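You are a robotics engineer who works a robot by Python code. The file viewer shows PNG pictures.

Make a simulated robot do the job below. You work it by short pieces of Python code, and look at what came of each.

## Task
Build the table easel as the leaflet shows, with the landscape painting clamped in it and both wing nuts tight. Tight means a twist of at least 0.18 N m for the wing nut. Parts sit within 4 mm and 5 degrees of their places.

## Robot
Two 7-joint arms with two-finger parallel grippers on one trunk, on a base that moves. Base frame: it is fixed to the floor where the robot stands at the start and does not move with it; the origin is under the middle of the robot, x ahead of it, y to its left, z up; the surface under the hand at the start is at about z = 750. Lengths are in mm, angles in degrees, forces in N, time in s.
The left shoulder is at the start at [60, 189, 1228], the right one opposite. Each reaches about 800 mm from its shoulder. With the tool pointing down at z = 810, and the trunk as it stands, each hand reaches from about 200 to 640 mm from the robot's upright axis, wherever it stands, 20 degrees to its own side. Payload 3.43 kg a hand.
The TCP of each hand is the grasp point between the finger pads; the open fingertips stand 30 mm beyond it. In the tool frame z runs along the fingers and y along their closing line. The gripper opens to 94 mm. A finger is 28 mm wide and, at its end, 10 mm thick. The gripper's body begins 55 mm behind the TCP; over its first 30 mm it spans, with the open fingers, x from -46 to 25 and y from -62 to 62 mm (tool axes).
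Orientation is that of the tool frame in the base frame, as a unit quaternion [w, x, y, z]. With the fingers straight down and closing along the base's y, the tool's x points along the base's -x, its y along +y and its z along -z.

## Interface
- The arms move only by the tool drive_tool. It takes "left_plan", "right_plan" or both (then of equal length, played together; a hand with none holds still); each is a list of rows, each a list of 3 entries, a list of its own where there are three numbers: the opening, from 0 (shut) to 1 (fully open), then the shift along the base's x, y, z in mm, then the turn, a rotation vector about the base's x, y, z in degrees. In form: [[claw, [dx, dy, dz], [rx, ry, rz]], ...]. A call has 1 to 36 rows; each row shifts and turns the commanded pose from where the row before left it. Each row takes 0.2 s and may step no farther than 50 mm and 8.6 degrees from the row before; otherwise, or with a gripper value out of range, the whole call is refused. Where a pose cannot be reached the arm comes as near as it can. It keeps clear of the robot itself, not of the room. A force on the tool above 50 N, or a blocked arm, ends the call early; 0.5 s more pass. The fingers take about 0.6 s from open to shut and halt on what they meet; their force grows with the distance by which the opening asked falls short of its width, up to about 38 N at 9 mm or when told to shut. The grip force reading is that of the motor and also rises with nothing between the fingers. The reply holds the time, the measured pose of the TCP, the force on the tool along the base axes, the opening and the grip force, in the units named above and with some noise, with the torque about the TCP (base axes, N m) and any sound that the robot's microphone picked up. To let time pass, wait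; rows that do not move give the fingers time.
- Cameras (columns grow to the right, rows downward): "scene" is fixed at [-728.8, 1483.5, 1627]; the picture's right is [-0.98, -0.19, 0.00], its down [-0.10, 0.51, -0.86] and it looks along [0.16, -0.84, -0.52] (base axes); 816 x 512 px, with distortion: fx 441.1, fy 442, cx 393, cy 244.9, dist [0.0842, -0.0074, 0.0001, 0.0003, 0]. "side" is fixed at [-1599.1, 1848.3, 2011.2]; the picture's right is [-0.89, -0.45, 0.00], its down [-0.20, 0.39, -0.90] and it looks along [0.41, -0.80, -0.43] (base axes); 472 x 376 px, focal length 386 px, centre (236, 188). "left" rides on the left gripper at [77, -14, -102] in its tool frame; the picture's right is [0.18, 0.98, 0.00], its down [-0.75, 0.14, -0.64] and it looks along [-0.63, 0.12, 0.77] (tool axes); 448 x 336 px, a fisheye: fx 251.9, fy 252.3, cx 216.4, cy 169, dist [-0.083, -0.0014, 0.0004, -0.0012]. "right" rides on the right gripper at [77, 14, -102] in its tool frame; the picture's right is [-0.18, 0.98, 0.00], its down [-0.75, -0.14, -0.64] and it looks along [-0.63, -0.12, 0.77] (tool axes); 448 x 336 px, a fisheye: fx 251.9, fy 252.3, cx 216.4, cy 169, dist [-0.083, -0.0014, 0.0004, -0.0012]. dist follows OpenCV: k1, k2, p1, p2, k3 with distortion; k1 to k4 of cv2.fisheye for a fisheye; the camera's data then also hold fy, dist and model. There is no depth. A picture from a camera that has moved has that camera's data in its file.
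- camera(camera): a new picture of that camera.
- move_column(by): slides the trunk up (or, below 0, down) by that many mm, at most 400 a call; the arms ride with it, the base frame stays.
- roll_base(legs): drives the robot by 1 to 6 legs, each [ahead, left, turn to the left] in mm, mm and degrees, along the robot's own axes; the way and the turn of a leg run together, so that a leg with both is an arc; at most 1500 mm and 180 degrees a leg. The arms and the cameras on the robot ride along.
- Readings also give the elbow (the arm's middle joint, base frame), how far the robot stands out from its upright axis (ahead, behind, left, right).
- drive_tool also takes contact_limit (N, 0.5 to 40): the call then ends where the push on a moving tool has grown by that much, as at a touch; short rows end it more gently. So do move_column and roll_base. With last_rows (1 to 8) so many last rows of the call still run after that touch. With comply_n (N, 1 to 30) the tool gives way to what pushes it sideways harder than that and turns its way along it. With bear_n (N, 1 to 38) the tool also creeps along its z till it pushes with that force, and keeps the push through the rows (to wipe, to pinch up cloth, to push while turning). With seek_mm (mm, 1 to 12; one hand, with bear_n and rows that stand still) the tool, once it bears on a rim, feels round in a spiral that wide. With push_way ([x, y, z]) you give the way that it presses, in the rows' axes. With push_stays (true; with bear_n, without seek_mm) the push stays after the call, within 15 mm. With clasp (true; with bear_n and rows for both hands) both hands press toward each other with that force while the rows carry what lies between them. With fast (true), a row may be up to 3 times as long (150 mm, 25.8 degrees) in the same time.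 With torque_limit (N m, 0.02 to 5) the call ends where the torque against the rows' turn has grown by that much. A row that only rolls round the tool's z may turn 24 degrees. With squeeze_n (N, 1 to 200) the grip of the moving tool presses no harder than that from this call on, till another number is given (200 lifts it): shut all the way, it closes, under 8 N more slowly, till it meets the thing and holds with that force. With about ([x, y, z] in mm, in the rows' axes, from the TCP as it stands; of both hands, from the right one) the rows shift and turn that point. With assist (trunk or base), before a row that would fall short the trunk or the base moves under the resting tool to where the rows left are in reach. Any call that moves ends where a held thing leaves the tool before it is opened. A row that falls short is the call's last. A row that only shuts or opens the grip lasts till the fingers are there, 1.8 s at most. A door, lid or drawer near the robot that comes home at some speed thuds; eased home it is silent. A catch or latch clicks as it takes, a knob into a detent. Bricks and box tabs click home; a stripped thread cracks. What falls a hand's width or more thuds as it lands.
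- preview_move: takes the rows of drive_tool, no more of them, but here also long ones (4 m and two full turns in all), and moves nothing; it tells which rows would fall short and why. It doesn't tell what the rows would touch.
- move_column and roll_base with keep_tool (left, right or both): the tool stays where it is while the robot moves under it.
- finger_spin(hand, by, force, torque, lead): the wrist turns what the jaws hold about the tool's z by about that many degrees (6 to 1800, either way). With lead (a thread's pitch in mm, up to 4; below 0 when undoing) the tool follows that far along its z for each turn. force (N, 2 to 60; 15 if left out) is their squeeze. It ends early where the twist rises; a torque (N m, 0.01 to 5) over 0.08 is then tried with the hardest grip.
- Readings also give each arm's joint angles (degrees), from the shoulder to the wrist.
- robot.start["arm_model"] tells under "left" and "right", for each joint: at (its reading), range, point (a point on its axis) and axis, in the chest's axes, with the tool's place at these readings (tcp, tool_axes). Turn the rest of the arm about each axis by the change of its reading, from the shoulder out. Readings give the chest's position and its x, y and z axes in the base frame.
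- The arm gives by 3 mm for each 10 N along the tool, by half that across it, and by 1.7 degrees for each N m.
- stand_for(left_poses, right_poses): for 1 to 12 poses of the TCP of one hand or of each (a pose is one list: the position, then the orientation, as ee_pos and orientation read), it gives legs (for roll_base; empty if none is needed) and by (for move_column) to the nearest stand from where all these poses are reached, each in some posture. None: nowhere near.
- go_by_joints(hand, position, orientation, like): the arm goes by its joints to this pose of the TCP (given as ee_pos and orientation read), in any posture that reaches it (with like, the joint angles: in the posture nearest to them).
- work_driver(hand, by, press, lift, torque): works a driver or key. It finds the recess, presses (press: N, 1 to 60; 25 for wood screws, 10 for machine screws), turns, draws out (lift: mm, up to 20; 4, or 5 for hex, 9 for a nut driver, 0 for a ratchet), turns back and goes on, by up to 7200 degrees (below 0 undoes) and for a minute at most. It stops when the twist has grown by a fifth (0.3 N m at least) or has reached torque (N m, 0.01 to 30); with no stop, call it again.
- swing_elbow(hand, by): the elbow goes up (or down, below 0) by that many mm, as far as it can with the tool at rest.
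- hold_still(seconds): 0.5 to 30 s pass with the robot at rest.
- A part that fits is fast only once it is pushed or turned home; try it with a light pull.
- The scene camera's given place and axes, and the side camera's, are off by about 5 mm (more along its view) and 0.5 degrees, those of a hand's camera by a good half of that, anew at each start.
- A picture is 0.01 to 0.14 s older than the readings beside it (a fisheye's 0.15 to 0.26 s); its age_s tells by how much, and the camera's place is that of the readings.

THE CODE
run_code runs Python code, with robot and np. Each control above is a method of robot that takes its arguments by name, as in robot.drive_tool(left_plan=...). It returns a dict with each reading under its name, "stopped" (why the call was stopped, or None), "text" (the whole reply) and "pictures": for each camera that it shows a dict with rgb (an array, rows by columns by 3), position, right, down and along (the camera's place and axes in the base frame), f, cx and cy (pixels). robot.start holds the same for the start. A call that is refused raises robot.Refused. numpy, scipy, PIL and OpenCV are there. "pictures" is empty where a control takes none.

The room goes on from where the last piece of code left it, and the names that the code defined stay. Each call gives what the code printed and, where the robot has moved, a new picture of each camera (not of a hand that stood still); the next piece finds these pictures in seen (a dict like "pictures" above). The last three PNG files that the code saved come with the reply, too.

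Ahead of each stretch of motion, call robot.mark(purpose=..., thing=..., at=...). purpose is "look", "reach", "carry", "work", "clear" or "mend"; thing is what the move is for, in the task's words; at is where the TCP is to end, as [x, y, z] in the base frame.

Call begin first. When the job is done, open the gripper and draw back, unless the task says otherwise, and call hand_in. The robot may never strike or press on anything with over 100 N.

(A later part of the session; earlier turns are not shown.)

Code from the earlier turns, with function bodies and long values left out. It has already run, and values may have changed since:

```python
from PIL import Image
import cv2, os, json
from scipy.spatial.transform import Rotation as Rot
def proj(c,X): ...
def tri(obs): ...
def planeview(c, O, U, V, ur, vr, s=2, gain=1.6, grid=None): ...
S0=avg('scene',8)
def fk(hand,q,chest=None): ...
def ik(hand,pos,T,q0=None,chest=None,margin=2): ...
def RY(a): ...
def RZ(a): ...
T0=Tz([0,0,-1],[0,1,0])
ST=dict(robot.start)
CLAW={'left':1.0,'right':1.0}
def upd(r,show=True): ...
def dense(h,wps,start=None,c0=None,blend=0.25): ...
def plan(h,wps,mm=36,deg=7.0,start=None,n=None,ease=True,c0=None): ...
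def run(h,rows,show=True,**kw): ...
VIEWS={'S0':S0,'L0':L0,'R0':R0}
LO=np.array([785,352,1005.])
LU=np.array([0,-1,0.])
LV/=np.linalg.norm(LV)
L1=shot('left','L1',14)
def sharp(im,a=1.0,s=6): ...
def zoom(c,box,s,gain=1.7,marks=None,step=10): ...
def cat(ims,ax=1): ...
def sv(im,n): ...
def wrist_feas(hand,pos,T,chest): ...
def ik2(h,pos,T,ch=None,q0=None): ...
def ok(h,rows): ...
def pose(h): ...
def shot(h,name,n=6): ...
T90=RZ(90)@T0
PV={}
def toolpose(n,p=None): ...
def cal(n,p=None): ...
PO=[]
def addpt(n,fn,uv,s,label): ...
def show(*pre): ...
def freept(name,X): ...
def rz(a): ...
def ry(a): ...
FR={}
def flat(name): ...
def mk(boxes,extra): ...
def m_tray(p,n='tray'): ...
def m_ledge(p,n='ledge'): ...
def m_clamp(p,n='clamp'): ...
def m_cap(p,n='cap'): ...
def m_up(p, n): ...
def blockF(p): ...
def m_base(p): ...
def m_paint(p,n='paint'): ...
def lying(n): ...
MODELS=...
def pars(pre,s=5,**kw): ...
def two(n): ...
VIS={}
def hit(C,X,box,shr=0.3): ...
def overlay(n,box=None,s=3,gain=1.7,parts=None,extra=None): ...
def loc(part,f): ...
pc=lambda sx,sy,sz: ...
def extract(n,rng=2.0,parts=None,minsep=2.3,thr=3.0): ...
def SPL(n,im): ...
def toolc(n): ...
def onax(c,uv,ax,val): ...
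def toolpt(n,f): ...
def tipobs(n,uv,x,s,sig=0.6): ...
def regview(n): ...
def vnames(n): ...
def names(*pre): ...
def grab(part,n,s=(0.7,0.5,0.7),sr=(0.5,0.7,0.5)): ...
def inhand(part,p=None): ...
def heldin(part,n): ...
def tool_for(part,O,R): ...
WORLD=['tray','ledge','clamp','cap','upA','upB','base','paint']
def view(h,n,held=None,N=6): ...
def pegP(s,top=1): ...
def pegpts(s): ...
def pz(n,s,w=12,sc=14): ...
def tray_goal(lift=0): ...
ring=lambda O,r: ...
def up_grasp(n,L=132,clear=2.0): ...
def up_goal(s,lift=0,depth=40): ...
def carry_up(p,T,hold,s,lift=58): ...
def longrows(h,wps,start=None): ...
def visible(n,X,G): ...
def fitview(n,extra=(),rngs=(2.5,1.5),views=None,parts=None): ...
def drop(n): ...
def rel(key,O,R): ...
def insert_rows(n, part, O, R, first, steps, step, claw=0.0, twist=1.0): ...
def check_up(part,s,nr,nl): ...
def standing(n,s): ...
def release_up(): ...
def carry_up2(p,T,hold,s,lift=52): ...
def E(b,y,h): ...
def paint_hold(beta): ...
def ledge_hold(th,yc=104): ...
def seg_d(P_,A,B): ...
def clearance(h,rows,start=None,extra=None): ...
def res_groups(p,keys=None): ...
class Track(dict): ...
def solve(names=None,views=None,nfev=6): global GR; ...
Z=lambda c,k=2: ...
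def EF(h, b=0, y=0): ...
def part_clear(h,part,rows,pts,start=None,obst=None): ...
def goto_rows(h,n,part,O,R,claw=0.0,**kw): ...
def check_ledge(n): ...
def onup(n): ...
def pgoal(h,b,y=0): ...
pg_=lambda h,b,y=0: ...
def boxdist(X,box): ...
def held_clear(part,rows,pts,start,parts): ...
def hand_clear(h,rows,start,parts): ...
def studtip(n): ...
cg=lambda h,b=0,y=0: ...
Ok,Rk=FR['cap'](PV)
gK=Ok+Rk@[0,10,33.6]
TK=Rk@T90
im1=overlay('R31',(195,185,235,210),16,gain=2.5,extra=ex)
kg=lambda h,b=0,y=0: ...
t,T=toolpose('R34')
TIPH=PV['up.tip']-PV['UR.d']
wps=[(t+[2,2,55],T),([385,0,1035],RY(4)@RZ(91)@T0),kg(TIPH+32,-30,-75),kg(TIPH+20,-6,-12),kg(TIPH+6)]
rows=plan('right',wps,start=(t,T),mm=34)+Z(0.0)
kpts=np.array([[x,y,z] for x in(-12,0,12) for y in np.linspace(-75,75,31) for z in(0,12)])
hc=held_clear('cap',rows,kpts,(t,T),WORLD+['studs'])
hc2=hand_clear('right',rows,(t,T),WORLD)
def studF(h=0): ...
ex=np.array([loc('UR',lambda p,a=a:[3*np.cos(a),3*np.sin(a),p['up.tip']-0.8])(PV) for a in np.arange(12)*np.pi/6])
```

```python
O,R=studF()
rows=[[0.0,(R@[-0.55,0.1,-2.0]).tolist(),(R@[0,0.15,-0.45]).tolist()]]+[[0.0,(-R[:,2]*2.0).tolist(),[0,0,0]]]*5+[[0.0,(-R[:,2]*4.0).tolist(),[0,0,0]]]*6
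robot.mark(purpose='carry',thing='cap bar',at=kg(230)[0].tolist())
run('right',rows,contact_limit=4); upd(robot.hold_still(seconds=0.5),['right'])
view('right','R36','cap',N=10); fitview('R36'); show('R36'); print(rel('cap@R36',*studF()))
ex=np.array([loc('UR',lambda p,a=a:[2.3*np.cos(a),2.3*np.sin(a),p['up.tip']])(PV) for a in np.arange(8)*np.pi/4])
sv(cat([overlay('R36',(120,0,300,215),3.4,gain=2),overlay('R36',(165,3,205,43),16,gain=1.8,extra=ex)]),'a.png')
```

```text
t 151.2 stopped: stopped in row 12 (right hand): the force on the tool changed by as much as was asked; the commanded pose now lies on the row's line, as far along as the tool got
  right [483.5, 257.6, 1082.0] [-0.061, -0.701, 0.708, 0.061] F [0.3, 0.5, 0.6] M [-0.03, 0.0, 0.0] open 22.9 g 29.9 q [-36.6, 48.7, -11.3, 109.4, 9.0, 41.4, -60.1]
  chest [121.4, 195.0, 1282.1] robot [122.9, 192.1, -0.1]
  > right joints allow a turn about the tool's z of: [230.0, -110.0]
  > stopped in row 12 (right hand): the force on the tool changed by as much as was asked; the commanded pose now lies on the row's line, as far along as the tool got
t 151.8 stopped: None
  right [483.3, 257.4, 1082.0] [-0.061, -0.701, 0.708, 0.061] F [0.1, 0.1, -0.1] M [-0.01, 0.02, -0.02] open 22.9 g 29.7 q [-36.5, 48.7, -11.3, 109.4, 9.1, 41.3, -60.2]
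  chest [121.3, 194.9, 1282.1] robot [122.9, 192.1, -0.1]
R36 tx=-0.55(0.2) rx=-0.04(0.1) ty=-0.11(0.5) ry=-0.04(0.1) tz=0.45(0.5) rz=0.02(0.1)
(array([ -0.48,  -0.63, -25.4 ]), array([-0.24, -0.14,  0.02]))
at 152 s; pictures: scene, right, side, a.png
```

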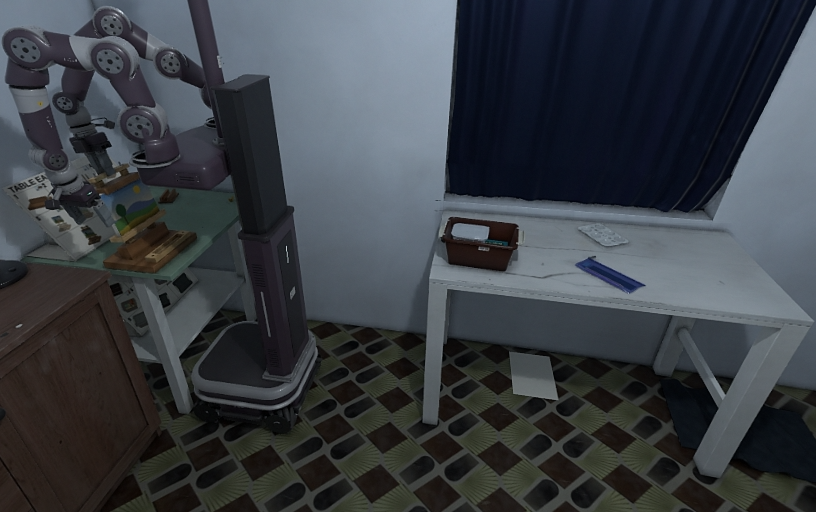

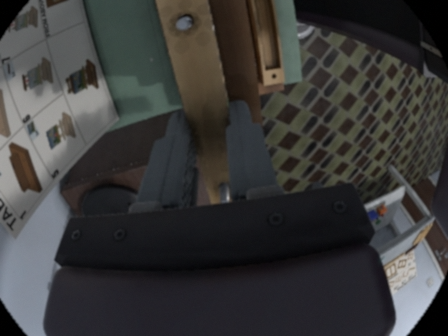

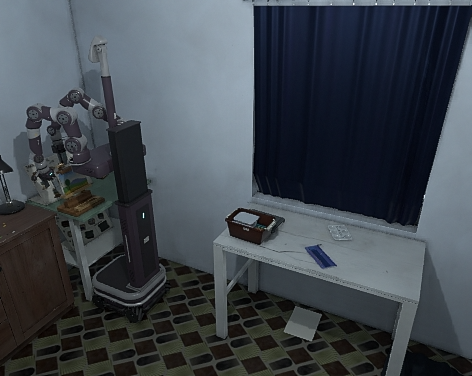

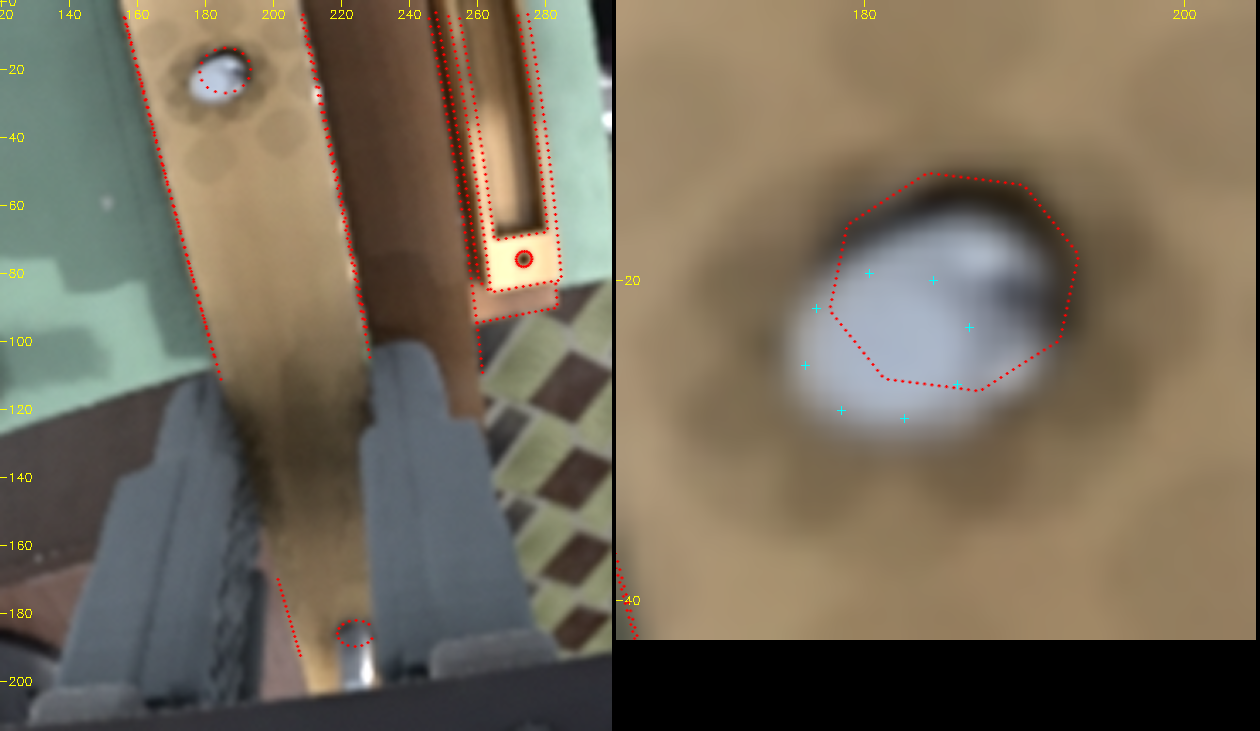

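```python
addpt('R36',studtip('UR'),(181.0,24.0),0.5,'stud')
NO={'N1':{'R1':(377.3,39.6),'R21':(333.2,56.2),'R22':(305.5,37.8),'R24':(396.2,82.0),'R25':(411.6,96.8),'R0':(183.6,70.8)},
    'N2':{'R1':(402.2,31.6),'R21':(361.6,55.6),'R22':(330.0,36.8),'R24':(414.0,81.3),'R25':(429.0,95.8),'R0':(169.0,50.6)}}
NX={}
for k,o in NO.items():
    X,e=tri([(cal(n),uv) for n,uv in o.items()]); NX[k]=X; print(k,X.round(2),e)
ims=[]
for k in NO:
    row=[]
    for n in('R1','R21','R25','R0'):
        q=np.array(NO[k][n]).astype(int); w=19; row.append(zoom(VIEWS[n],(q[0]-w,q[1]-w,min(q[0]+w,448),q[1]+w),9,2.2))
    ims.append(cat(row))
sv(cat(ims,0),'a.png')
sv(cat([zoom(S0,(222,188,250,206),22,2.2,step=5),zoom(VIEWS['L17'],(68,162,98,194),14,2.6,step=5)]),'b.png')
Image.fromarray(sharp(planeview(L1,LO,LU,LV,(390,430),(105,135),16,2.2),0.8,10)).save('c.png')
```

```text
N1 [ 361.7  -227.53  757.74] [array([-0.3,  0.1]), array([-0.1,  0. ]), array([ 0. , -0.1]), array([-0. ,  0.1]), array([ 0.4, -0.4]), array([ 0.3, -0.1])]
N2 [ 315.11 -244.86  757.39] [array([-0.2, -0.2]), array([ 0. , -0.2]), array([-0. , -0.2]), array([-0.1,  0.4]), array([ 0.3, -0.1]), array([ 0.3, -0.1])]
at 152 s; pictures: a.png, b.png, c.png
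```

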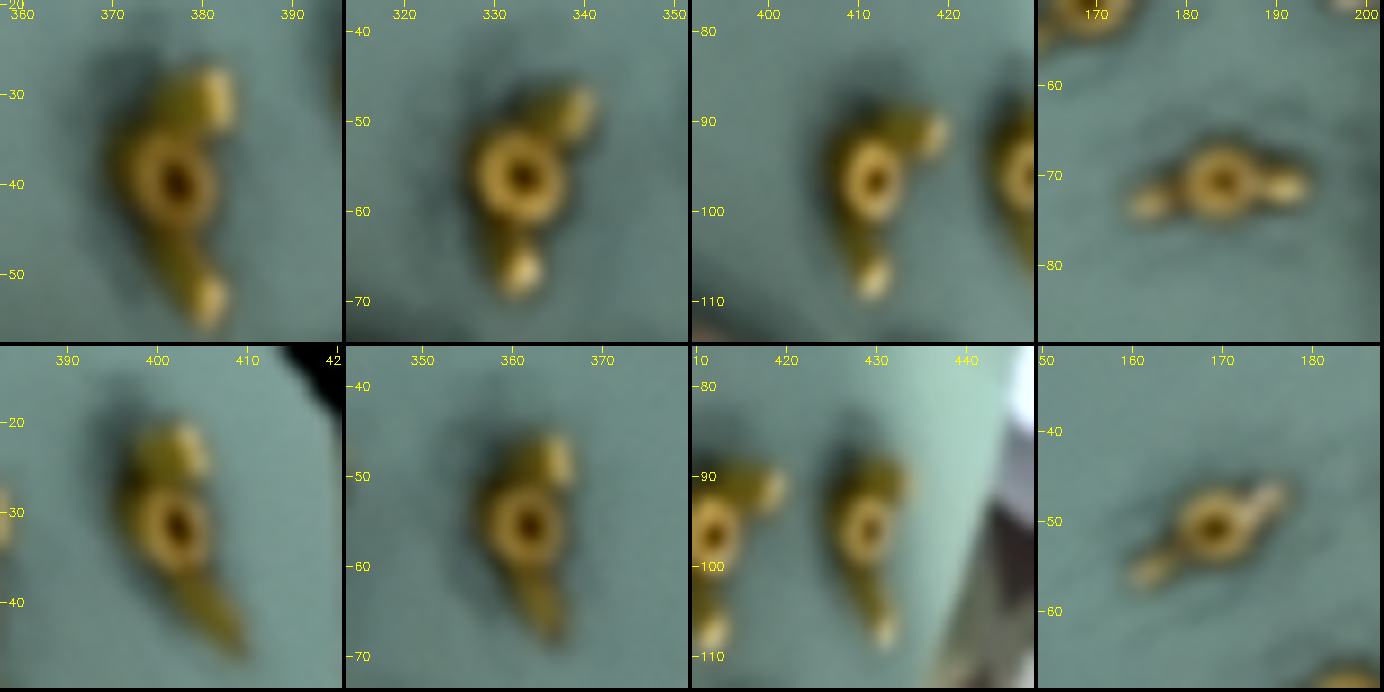

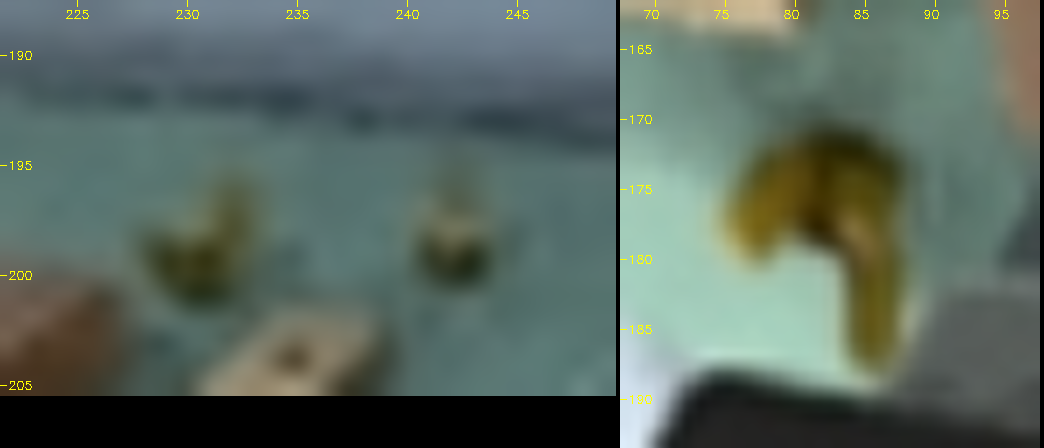

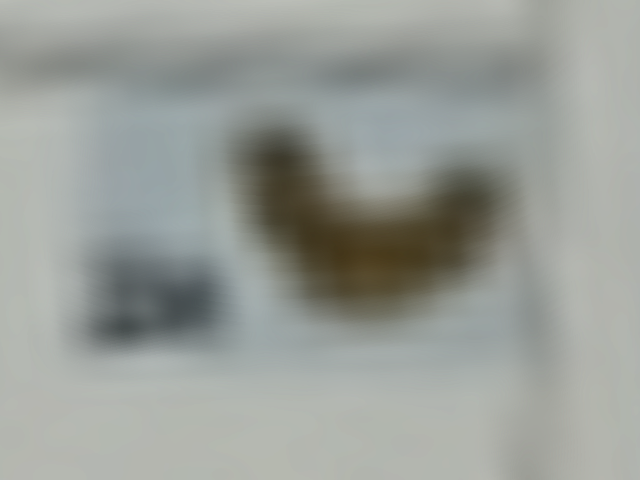

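```python
import inspect, time
import dis
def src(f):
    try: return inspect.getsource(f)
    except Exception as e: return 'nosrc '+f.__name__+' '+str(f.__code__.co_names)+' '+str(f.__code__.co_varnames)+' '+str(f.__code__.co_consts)
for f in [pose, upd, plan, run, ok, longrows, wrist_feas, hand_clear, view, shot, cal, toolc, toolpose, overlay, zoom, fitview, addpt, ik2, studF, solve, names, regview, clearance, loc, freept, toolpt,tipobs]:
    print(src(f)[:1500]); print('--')
print(NO)
print(list(VIEWS.keys()))
print(CLAW)
```

```text
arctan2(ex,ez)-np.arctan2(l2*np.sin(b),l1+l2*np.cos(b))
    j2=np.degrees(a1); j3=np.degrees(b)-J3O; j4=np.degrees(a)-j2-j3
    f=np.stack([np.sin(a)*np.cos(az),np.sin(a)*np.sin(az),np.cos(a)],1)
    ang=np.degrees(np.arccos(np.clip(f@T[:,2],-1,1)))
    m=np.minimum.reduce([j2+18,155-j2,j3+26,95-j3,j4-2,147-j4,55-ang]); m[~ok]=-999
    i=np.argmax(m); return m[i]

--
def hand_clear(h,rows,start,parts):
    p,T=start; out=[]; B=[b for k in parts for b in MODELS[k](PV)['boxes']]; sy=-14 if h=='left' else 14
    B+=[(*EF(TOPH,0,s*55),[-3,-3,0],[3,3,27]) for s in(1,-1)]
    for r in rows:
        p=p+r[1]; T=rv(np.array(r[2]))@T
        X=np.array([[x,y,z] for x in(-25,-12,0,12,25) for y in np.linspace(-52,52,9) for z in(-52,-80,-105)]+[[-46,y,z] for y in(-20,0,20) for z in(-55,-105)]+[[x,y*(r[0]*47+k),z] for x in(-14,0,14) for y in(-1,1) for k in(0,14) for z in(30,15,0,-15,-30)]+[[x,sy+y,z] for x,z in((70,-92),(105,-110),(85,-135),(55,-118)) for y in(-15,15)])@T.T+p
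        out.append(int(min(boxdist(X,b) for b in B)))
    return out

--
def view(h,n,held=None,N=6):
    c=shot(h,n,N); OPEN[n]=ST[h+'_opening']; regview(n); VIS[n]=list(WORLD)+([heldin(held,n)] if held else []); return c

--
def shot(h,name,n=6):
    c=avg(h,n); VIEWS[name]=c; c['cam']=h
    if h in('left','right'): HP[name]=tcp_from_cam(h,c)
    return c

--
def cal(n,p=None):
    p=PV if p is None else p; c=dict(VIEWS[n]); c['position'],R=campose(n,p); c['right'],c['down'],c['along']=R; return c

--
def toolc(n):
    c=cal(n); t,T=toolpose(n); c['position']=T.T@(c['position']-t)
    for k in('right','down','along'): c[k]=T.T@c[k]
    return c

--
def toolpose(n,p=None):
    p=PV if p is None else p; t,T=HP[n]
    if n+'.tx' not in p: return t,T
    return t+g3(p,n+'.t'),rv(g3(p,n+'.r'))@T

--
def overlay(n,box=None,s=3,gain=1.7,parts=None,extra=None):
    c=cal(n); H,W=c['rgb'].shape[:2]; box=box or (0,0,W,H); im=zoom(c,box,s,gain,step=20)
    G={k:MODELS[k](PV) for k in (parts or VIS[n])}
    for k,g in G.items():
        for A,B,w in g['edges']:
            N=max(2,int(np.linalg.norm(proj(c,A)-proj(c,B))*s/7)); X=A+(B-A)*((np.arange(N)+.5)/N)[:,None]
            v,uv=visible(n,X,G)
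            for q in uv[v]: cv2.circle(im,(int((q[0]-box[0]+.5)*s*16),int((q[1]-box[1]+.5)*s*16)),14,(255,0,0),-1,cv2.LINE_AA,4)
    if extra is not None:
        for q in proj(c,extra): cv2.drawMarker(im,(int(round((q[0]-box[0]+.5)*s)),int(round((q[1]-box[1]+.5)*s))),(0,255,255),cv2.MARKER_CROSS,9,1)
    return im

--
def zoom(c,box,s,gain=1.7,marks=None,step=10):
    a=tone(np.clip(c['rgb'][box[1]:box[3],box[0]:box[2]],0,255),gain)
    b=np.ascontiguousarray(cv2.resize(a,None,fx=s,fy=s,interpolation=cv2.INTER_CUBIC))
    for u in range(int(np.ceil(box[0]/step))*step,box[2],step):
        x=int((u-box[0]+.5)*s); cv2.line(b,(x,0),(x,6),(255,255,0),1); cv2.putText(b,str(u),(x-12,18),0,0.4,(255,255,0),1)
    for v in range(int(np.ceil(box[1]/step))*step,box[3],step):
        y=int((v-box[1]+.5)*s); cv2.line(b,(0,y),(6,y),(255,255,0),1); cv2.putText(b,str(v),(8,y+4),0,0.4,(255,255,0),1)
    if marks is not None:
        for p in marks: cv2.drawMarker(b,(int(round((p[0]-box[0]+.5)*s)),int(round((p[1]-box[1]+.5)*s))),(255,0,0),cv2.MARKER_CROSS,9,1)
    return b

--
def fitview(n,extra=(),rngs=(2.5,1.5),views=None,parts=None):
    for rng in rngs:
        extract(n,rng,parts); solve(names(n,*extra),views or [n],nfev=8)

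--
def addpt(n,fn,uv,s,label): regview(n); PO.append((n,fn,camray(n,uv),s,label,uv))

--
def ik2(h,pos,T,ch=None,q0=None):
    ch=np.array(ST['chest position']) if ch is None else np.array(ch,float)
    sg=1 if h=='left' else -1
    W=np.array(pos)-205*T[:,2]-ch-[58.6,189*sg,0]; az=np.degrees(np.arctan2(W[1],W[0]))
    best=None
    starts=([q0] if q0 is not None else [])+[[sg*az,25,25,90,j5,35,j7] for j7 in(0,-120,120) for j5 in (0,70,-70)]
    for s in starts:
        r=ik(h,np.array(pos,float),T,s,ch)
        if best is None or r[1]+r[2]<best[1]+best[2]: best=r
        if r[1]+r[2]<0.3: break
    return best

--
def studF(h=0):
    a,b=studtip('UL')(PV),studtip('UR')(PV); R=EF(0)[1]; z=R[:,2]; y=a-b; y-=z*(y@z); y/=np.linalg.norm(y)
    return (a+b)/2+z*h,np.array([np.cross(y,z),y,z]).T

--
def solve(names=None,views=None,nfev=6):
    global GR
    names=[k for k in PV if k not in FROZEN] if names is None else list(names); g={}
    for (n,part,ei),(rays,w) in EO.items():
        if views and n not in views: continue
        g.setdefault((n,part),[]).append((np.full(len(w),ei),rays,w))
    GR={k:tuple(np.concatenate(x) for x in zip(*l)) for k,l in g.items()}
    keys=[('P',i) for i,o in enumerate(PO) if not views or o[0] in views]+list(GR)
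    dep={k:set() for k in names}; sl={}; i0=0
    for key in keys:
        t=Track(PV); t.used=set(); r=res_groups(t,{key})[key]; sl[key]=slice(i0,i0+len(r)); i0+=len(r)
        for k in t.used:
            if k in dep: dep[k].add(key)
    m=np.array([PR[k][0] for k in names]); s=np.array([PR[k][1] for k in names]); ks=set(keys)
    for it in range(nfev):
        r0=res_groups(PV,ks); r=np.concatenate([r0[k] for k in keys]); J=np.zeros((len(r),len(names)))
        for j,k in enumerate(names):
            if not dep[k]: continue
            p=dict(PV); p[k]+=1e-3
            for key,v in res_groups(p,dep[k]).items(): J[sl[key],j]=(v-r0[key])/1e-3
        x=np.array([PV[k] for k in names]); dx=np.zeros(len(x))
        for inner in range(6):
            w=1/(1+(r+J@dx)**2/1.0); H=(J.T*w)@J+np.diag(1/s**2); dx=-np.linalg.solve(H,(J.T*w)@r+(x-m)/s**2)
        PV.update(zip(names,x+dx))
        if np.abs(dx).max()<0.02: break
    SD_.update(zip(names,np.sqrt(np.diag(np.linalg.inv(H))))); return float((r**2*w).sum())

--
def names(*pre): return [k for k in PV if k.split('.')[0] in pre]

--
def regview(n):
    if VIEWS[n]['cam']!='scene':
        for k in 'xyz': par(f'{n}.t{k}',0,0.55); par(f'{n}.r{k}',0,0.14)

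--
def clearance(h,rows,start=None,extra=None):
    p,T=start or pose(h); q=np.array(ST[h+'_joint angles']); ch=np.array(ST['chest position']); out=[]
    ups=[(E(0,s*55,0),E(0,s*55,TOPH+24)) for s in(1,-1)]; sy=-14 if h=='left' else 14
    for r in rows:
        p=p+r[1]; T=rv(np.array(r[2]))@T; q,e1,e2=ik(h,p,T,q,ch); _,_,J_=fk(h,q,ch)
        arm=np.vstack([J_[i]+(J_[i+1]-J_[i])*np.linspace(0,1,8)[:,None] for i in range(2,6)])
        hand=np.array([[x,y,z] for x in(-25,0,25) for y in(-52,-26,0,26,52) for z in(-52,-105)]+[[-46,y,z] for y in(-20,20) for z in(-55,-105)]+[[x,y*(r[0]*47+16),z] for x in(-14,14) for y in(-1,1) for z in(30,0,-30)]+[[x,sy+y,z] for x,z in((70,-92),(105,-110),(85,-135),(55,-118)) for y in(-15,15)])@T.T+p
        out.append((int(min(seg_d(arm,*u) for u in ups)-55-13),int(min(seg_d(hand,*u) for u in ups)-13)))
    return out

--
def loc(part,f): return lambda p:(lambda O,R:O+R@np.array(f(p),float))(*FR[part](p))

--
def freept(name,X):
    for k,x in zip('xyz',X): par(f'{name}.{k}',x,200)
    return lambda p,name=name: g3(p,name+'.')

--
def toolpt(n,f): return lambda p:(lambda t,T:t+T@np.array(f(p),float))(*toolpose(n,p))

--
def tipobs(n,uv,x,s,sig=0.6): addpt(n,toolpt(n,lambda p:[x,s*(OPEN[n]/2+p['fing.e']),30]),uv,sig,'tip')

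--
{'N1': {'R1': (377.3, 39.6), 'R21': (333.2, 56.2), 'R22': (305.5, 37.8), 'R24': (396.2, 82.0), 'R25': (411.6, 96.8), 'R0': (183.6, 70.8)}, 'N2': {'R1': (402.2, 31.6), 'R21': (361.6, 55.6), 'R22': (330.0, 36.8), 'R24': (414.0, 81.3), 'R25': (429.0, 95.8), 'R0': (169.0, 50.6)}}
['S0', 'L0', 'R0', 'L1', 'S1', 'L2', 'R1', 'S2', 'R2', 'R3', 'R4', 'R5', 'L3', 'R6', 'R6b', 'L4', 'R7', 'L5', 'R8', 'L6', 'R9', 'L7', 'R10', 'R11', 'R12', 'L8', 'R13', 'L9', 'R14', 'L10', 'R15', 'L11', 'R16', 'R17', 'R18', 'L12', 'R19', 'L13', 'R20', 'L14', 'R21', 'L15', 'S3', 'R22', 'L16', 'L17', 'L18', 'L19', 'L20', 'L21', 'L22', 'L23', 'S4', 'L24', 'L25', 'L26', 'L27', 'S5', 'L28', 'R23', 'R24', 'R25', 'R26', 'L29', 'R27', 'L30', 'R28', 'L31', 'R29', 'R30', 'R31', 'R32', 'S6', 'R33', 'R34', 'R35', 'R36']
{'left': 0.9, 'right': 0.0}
at 152 s; pictures: none, as the robot has not moved
```

```python
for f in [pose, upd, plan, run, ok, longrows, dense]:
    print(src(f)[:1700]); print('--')
ims=[]
for n in ['R0','R21','R22','R24']:
    c=cal(n); uv=proj(c,np.array([NX['N1'],NX['N2']])); m=uv.mean(0).astype(int)
    box=(max(0,m[0]-40),max(0,m[1]-30),min(448,m[0]+40),max(0,m[1]-30)+60)
    ims.append(zoom(c,box,8,1.7))
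sv(np.vstack([cat(ims[:2]) if True else 0, cat(ims[2:])]) if False else np.vstack([np.hstack(ims[:2]),np.hstack([ims[2],cv2.resize(ims[3],ims[2].shape[1::-1])])]),'a.png')
sv(overlay('R36',s=2),'b.png')
sv(zoom(VIEWS['S6'],(150,100,550,350),3),'c.png')
```

```text
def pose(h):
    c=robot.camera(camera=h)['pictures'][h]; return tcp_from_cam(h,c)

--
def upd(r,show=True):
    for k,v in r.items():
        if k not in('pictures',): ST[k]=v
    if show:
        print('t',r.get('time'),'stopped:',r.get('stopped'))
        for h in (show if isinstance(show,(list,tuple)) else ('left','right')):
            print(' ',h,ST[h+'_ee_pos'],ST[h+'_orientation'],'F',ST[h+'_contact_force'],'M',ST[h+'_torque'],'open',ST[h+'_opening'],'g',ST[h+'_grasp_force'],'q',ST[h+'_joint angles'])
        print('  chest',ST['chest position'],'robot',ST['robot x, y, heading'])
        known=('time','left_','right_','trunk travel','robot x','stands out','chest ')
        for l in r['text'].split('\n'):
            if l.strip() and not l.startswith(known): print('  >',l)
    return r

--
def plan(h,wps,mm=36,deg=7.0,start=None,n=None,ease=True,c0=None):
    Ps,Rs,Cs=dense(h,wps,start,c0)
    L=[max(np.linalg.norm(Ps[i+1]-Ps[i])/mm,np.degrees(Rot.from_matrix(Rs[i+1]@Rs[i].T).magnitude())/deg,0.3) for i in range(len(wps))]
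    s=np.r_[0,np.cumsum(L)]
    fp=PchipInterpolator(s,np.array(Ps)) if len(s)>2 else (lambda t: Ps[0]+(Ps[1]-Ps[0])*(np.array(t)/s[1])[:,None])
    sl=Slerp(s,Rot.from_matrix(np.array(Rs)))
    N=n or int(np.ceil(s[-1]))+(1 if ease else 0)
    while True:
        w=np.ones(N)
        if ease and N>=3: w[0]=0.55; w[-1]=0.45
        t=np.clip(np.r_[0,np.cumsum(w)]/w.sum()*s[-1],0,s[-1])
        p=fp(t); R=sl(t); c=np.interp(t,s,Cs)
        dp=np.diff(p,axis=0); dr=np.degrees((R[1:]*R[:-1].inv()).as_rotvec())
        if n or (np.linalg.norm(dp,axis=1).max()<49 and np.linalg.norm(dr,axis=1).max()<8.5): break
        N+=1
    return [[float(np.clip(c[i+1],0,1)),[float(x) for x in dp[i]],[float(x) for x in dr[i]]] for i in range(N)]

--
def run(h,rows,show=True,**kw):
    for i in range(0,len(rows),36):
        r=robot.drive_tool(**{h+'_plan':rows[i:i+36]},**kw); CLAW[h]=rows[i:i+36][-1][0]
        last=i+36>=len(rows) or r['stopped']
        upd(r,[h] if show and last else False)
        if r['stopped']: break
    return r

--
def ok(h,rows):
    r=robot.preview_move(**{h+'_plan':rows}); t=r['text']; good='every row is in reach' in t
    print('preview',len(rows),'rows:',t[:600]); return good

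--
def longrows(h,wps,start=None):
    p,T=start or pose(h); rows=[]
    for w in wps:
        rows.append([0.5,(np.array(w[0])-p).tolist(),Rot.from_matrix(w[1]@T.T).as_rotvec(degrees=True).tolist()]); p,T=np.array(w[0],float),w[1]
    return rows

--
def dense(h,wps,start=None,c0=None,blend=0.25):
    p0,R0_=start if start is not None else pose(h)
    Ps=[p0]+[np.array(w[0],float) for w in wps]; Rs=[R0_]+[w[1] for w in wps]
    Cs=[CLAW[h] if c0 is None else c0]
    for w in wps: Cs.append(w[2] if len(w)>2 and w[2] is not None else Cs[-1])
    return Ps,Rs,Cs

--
at 152 s; pictures: a.png, b.png, c.png
```

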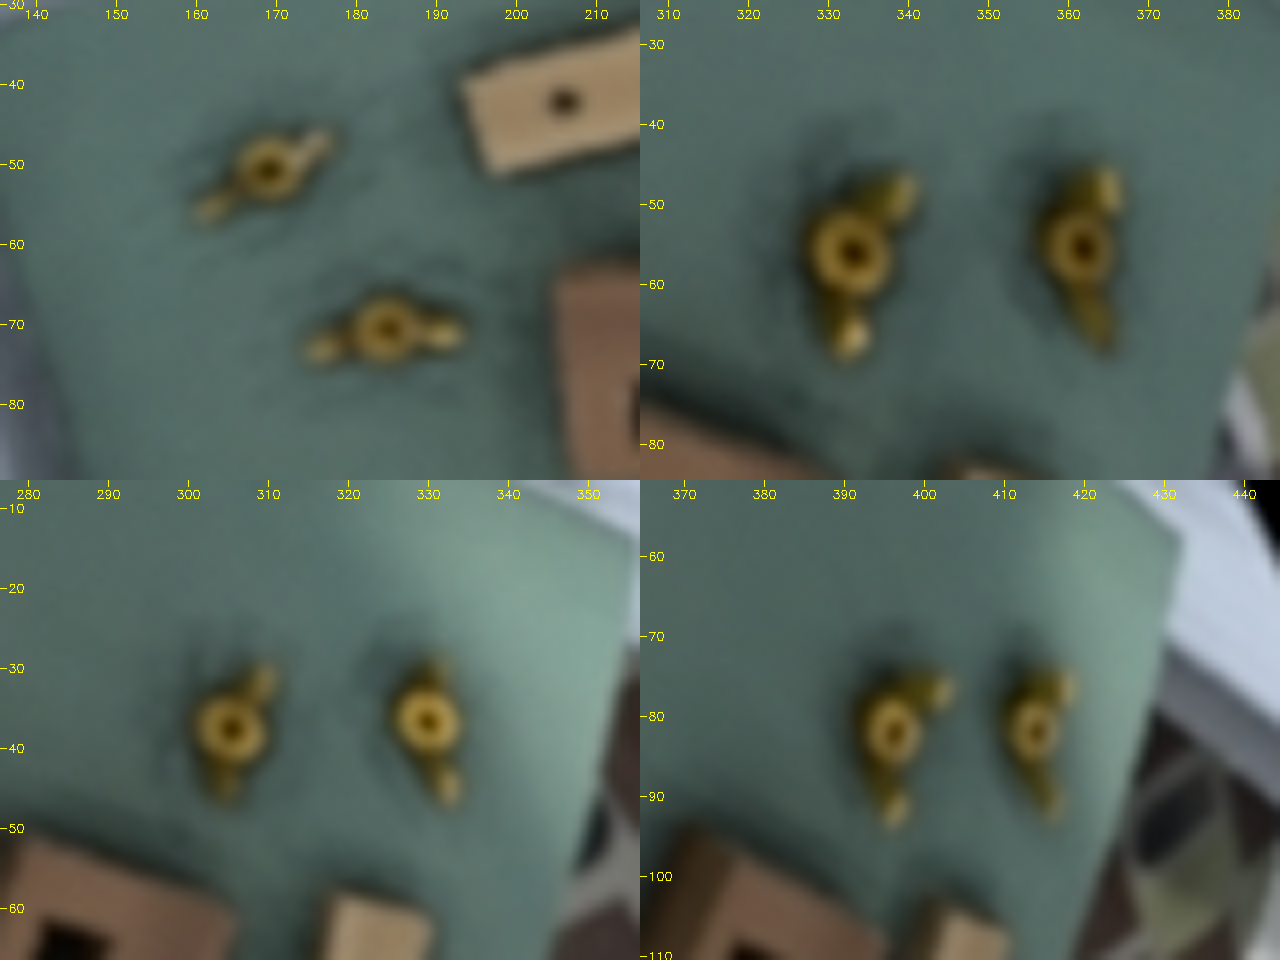

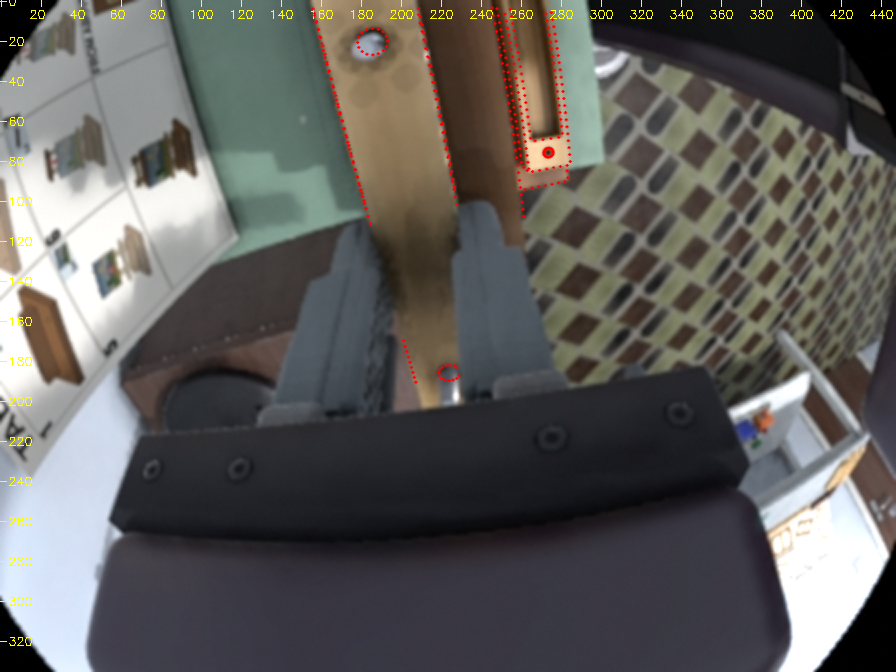

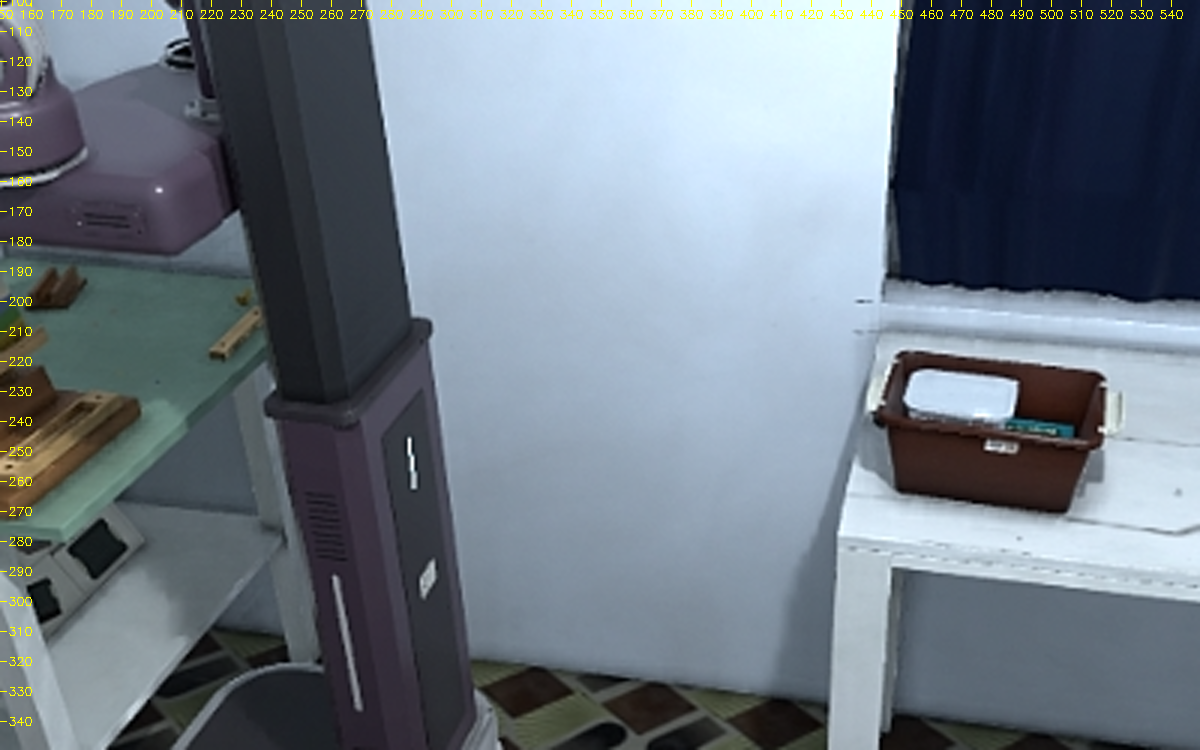

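```python
Ms,Rs_=studF(0); U=Rs_[:,2]
STUD={'L':studtip('UL')(PV),'R':studtip('UR')(PV)}
print(STUD,U)
def Tst(yaw): return Rs_@RZ(yaw)@T0
for cz in (1282,1310,1340,1370):
    ch=[121.3,194.9,cz]; print('chest',cz)
    for nm,yw in (('N1',-92),('N2',-68)):
        for z in (783,850):
            q,e1,e2=ik2('right',[*NX[nm][:2],z],RZ(yw)@T0,ch,[40,20,40,90,0,30,40]); print(' ',nm,z,np.round(q),round(e1,1),round(e2,1))
    for s in 'LR':
        for hh in (45,14):
            for yw in (180,):
                q,e1,e2=ik2('right',STUD[s]+U*hh,Tst(yw),ch,[-36,48,-11,109,9,41,-150]); print(' ',s,hh,yw,np.round(q),round(e1,1),round(e2,1))
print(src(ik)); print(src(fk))
```

```text
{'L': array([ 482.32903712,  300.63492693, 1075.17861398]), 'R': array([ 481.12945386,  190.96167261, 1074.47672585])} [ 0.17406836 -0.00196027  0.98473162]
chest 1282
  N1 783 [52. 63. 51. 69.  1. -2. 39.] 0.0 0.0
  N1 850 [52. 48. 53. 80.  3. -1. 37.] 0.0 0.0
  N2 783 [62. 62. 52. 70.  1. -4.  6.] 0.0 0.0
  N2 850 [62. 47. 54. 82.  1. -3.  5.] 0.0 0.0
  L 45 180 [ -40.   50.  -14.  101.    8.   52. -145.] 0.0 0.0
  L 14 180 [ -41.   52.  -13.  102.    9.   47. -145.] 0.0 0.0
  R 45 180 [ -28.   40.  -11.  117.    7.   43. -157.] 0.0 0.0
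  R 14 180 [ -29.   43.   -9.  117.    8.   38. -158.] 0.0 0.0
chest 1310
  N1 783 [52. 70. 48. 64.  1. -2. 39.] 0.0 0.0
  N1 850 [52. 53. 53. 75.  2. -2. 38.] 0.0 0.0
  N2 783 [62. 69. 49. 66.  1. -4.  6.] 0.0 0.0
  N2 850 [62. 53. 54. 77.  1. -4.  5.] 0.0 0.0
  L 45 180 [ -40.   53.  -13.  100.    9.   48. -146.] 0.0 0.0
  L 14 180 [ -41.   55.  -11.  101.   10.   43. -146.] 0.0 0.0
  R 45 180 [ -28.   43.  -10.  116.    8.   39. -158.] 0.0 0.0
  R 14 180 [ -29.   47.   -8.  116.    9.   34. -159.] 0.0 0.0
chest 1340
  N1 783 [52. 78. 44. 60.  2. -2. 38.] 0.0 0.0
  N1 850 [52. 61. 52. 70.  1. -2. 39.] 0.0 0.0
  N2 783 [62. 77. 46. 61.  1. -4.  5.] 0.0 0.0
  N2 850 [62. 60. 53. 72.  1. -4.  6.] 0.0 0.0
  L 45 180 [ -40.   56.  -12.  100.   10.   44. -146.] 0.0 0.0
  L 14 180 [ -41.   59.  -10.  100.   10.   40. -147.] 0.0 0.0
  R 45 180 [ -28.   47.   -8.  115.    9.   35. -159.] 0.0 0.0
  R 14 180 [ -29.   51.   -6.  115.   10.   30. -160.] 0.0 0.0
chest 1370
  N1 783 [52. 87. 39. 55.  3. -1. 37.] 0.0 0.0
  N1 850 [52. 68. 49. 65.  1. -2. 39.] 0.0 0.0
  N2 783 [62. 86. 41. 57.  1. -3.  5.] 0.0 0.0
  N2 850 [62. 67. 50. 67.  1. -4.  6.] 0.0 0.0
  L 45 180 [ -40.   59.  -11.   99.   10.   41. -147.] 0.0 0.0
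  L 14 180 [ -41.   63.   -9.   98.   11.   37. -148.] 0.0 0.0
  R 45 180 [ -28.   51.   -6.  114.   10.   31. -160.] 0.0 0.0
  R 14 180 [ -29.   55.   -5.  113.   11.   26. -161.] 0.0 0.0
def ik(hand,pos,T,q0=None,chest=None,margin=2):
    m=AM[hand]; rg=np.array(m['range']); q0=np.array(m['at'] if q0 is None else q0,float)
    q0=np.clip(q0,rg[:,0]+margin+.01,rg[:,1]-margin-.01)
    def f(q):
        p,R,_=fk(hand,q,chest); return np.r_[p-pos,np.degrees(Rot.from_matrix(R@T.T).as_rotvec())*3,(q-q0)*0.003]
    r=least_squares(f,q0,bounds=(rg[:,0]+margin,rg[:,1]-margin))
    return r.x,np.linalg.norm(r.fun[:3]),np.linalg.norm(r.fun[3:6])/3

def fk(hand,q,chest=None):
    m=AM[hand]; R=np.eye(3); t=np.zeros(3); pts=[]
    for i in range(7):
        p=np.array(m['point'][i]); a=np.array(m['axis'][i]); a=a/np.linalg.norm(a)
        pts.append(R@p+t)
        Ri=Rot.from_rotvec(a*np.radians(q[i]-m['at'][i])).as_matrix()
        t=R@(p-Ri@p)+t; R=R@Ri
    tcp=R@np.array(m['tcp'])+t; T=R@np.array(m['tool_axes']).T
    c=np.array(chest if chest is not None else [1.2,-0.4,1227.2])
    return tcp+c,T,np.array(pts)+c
at 152 s; pictures: none, as the robot has not moved
```

```python
p,T=pose('right')
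robot.mark(purpose='clear',thing='cap bar',at=[float(p[0]),float(p[1]),float(p[2]+60)])
rows=[[0.42,[0,0,0],[0,0,0]]]
r=run('right',rows,squeeze_n=200)
if not r['stopped'] and ST['right_opening']>36:
    r=upd(robot.move_column(by=60))
pars('KS',s=0.6,h=229,b=0,y=0,rx=0,ry=0,rz=0); FR['KS']=onup('KS'); MODELS['KS']=lambda p:m_cap(p,'KS')
if 'KS' not in WORLD: WORLD.append('KS')
time.sleep(0.4)
view('right','R37'); view('left','L32')
sv(overlay('R37',s=2),'a.png'); sv(overlay('L32',s=2),'b.png')
```

```text
t 152.4 stopped: None
  right [483.5, 257.3, 1082.2] [-0.062, -0.701, 0.708, 0.061] F [-0.2, -0.7, -1.1] M [0.01, 0.0, -0.01] open 39.8 g 0.0 q [-36.5, 48.7, -11.3, 109.3, 9.0, 41.5, -60.1]
  chest [121.2, 194.9, 1282.1] robot [122.9, 192.1, -0.1]
  > right joints allow a turn about the tool's z of: [230.0, -110.0]
t 153.7 stopped: None
  left [401.4, 443.8, 1059.3] [0.087, 0.701, 0.703, -0.088] F [0.6, 1.1, -0.6] M [-0.01, -0.01, -0.04] open 84.3 g 0.0 q [26.2, 7.5, 61.5, 104.7, 45.8, 17.7, -161.1]
  right [483.8, 257.1, 1142.6] [-0.062, -0.701, 0.708, 0.061] F [-0.1, -0.3, 0.9] M [-0.01, -0.01, 0.01] open 39.8 g 0.0 q [-36.5, 48.7, -11.3, 109.4, 9.1, 41.4, -60.2]
  chest [122.0, 195.5, 1341.1] robot [122.9, 192.1, -0.1]
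at 154 s; pictures: scene, right, left, side, a.png, b.png
```

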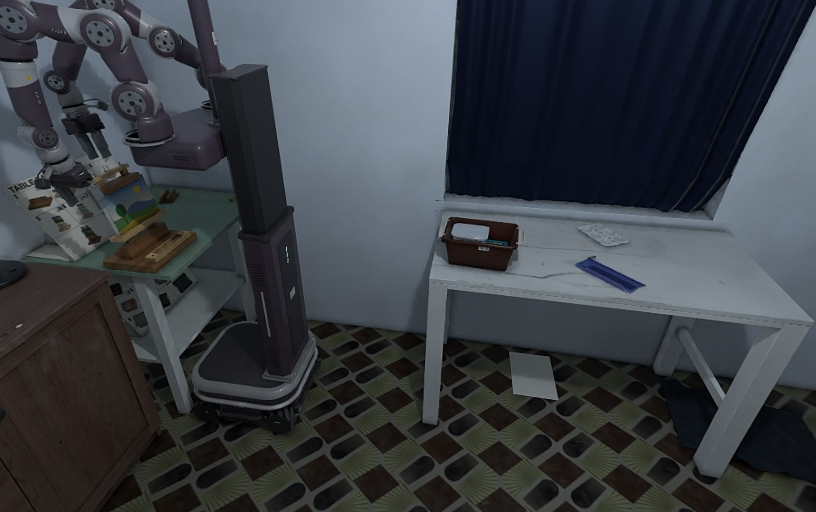

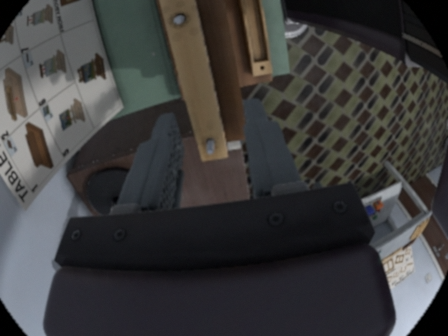

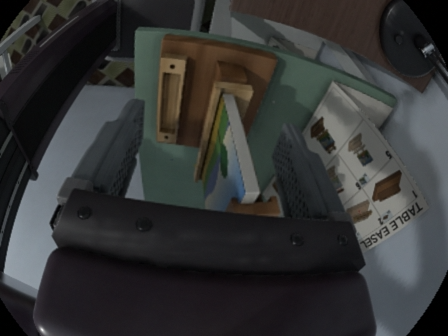

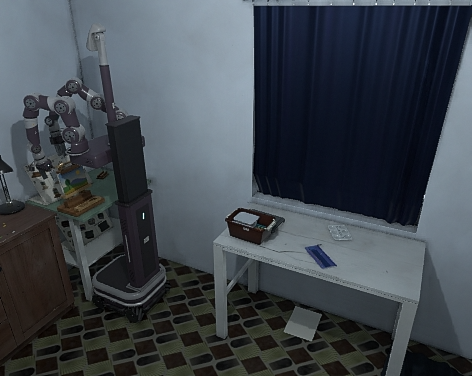

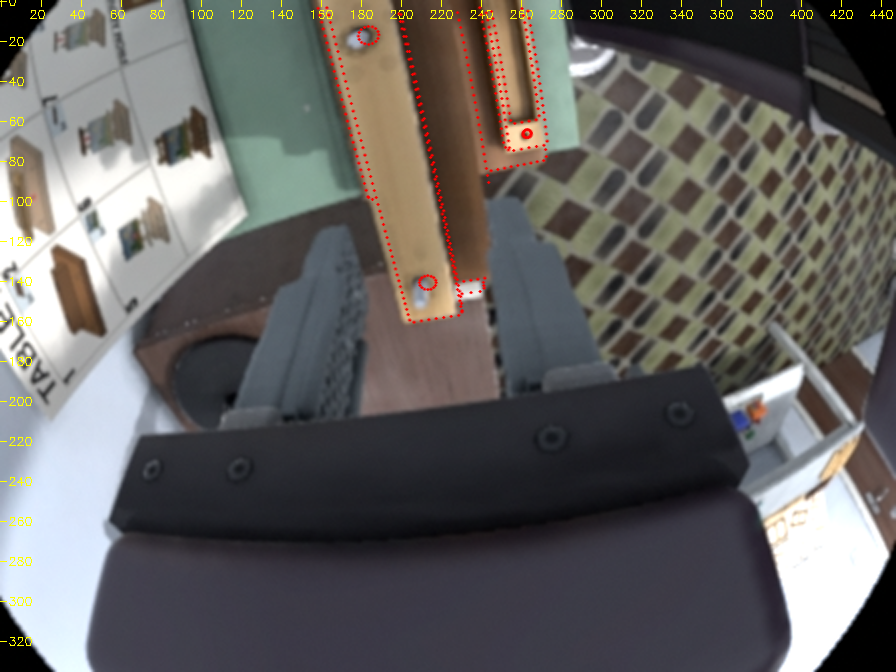

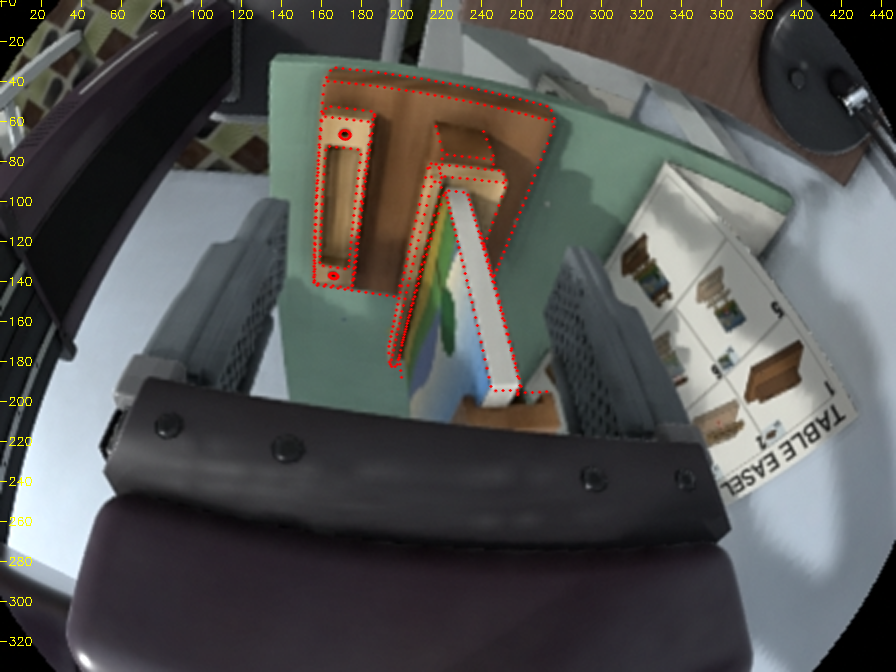

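```python
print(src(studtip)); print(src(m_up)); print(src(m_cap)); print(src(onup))
print([ (o[0],o[4],o[5]) for o in PO if 'stud' in o[4]])
fitview('R37',extra=('KS',))
print({k:round(PV[k],2) for k in names('R37','KS')})
c=cal('R37')
ex=np.array([STUD['L'],STUD['R'],STUD['L']-U*13.5,STUD['R']-U*13.5])
sv(np.hstack([overlay('R37',(150,0,220,60),9,1.4,extra=ex),overlay('R37',(180,115,250,175),9,1.4,extra=ex)]),'a.png')
```

```text
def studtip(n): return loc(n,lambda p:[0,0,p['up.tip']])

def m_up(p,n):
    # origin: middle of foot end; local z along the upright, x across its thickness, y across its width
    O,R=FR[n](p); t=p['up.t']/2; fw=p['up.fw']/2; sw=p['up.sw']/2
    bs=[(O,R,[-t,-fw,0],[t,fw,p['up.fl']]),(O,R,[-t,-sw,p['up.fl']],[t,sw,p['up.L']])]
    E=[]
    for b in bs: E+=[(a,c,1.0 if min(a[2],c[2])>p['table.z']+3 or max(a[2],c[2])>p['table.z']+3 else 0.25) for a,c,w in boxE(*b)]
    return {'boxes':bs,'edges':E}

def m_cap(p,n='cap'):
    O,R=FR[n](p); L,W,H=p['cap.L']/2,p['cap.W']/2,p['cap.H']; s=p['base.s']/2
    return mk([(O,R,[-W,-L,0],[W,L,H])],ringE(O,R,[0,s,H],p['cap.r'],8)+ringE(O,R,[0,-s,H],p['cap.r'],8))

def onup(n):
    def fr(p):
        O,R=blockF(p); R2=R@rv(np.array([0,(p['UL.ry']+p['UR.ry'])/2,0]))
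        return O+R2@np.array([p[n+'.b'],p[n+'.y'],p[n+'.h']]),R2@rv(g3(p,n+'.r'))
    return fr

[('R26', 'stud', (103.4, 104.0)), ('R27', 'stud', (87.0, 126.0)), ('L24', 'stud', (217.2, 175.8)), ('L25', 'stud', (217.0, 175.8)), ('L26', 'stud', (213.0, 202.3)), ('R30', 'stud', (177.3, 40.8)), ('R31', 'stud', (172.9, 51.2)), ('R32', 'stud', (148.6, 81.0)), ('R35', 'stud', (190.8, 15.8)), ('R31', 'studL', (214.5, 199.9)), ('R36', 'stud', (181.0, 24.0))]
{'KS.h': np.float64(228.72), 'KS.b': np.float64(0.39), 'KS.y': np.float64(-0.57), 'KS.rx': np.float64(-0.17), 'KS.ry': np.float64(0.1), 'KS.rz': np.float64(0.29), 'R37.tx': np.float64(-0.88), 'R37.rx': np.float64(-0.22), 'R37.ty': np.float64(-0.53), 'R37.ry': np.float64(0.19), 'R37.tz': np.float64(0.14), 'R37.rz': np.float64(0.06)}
at 154 s; pictures: a.png
```

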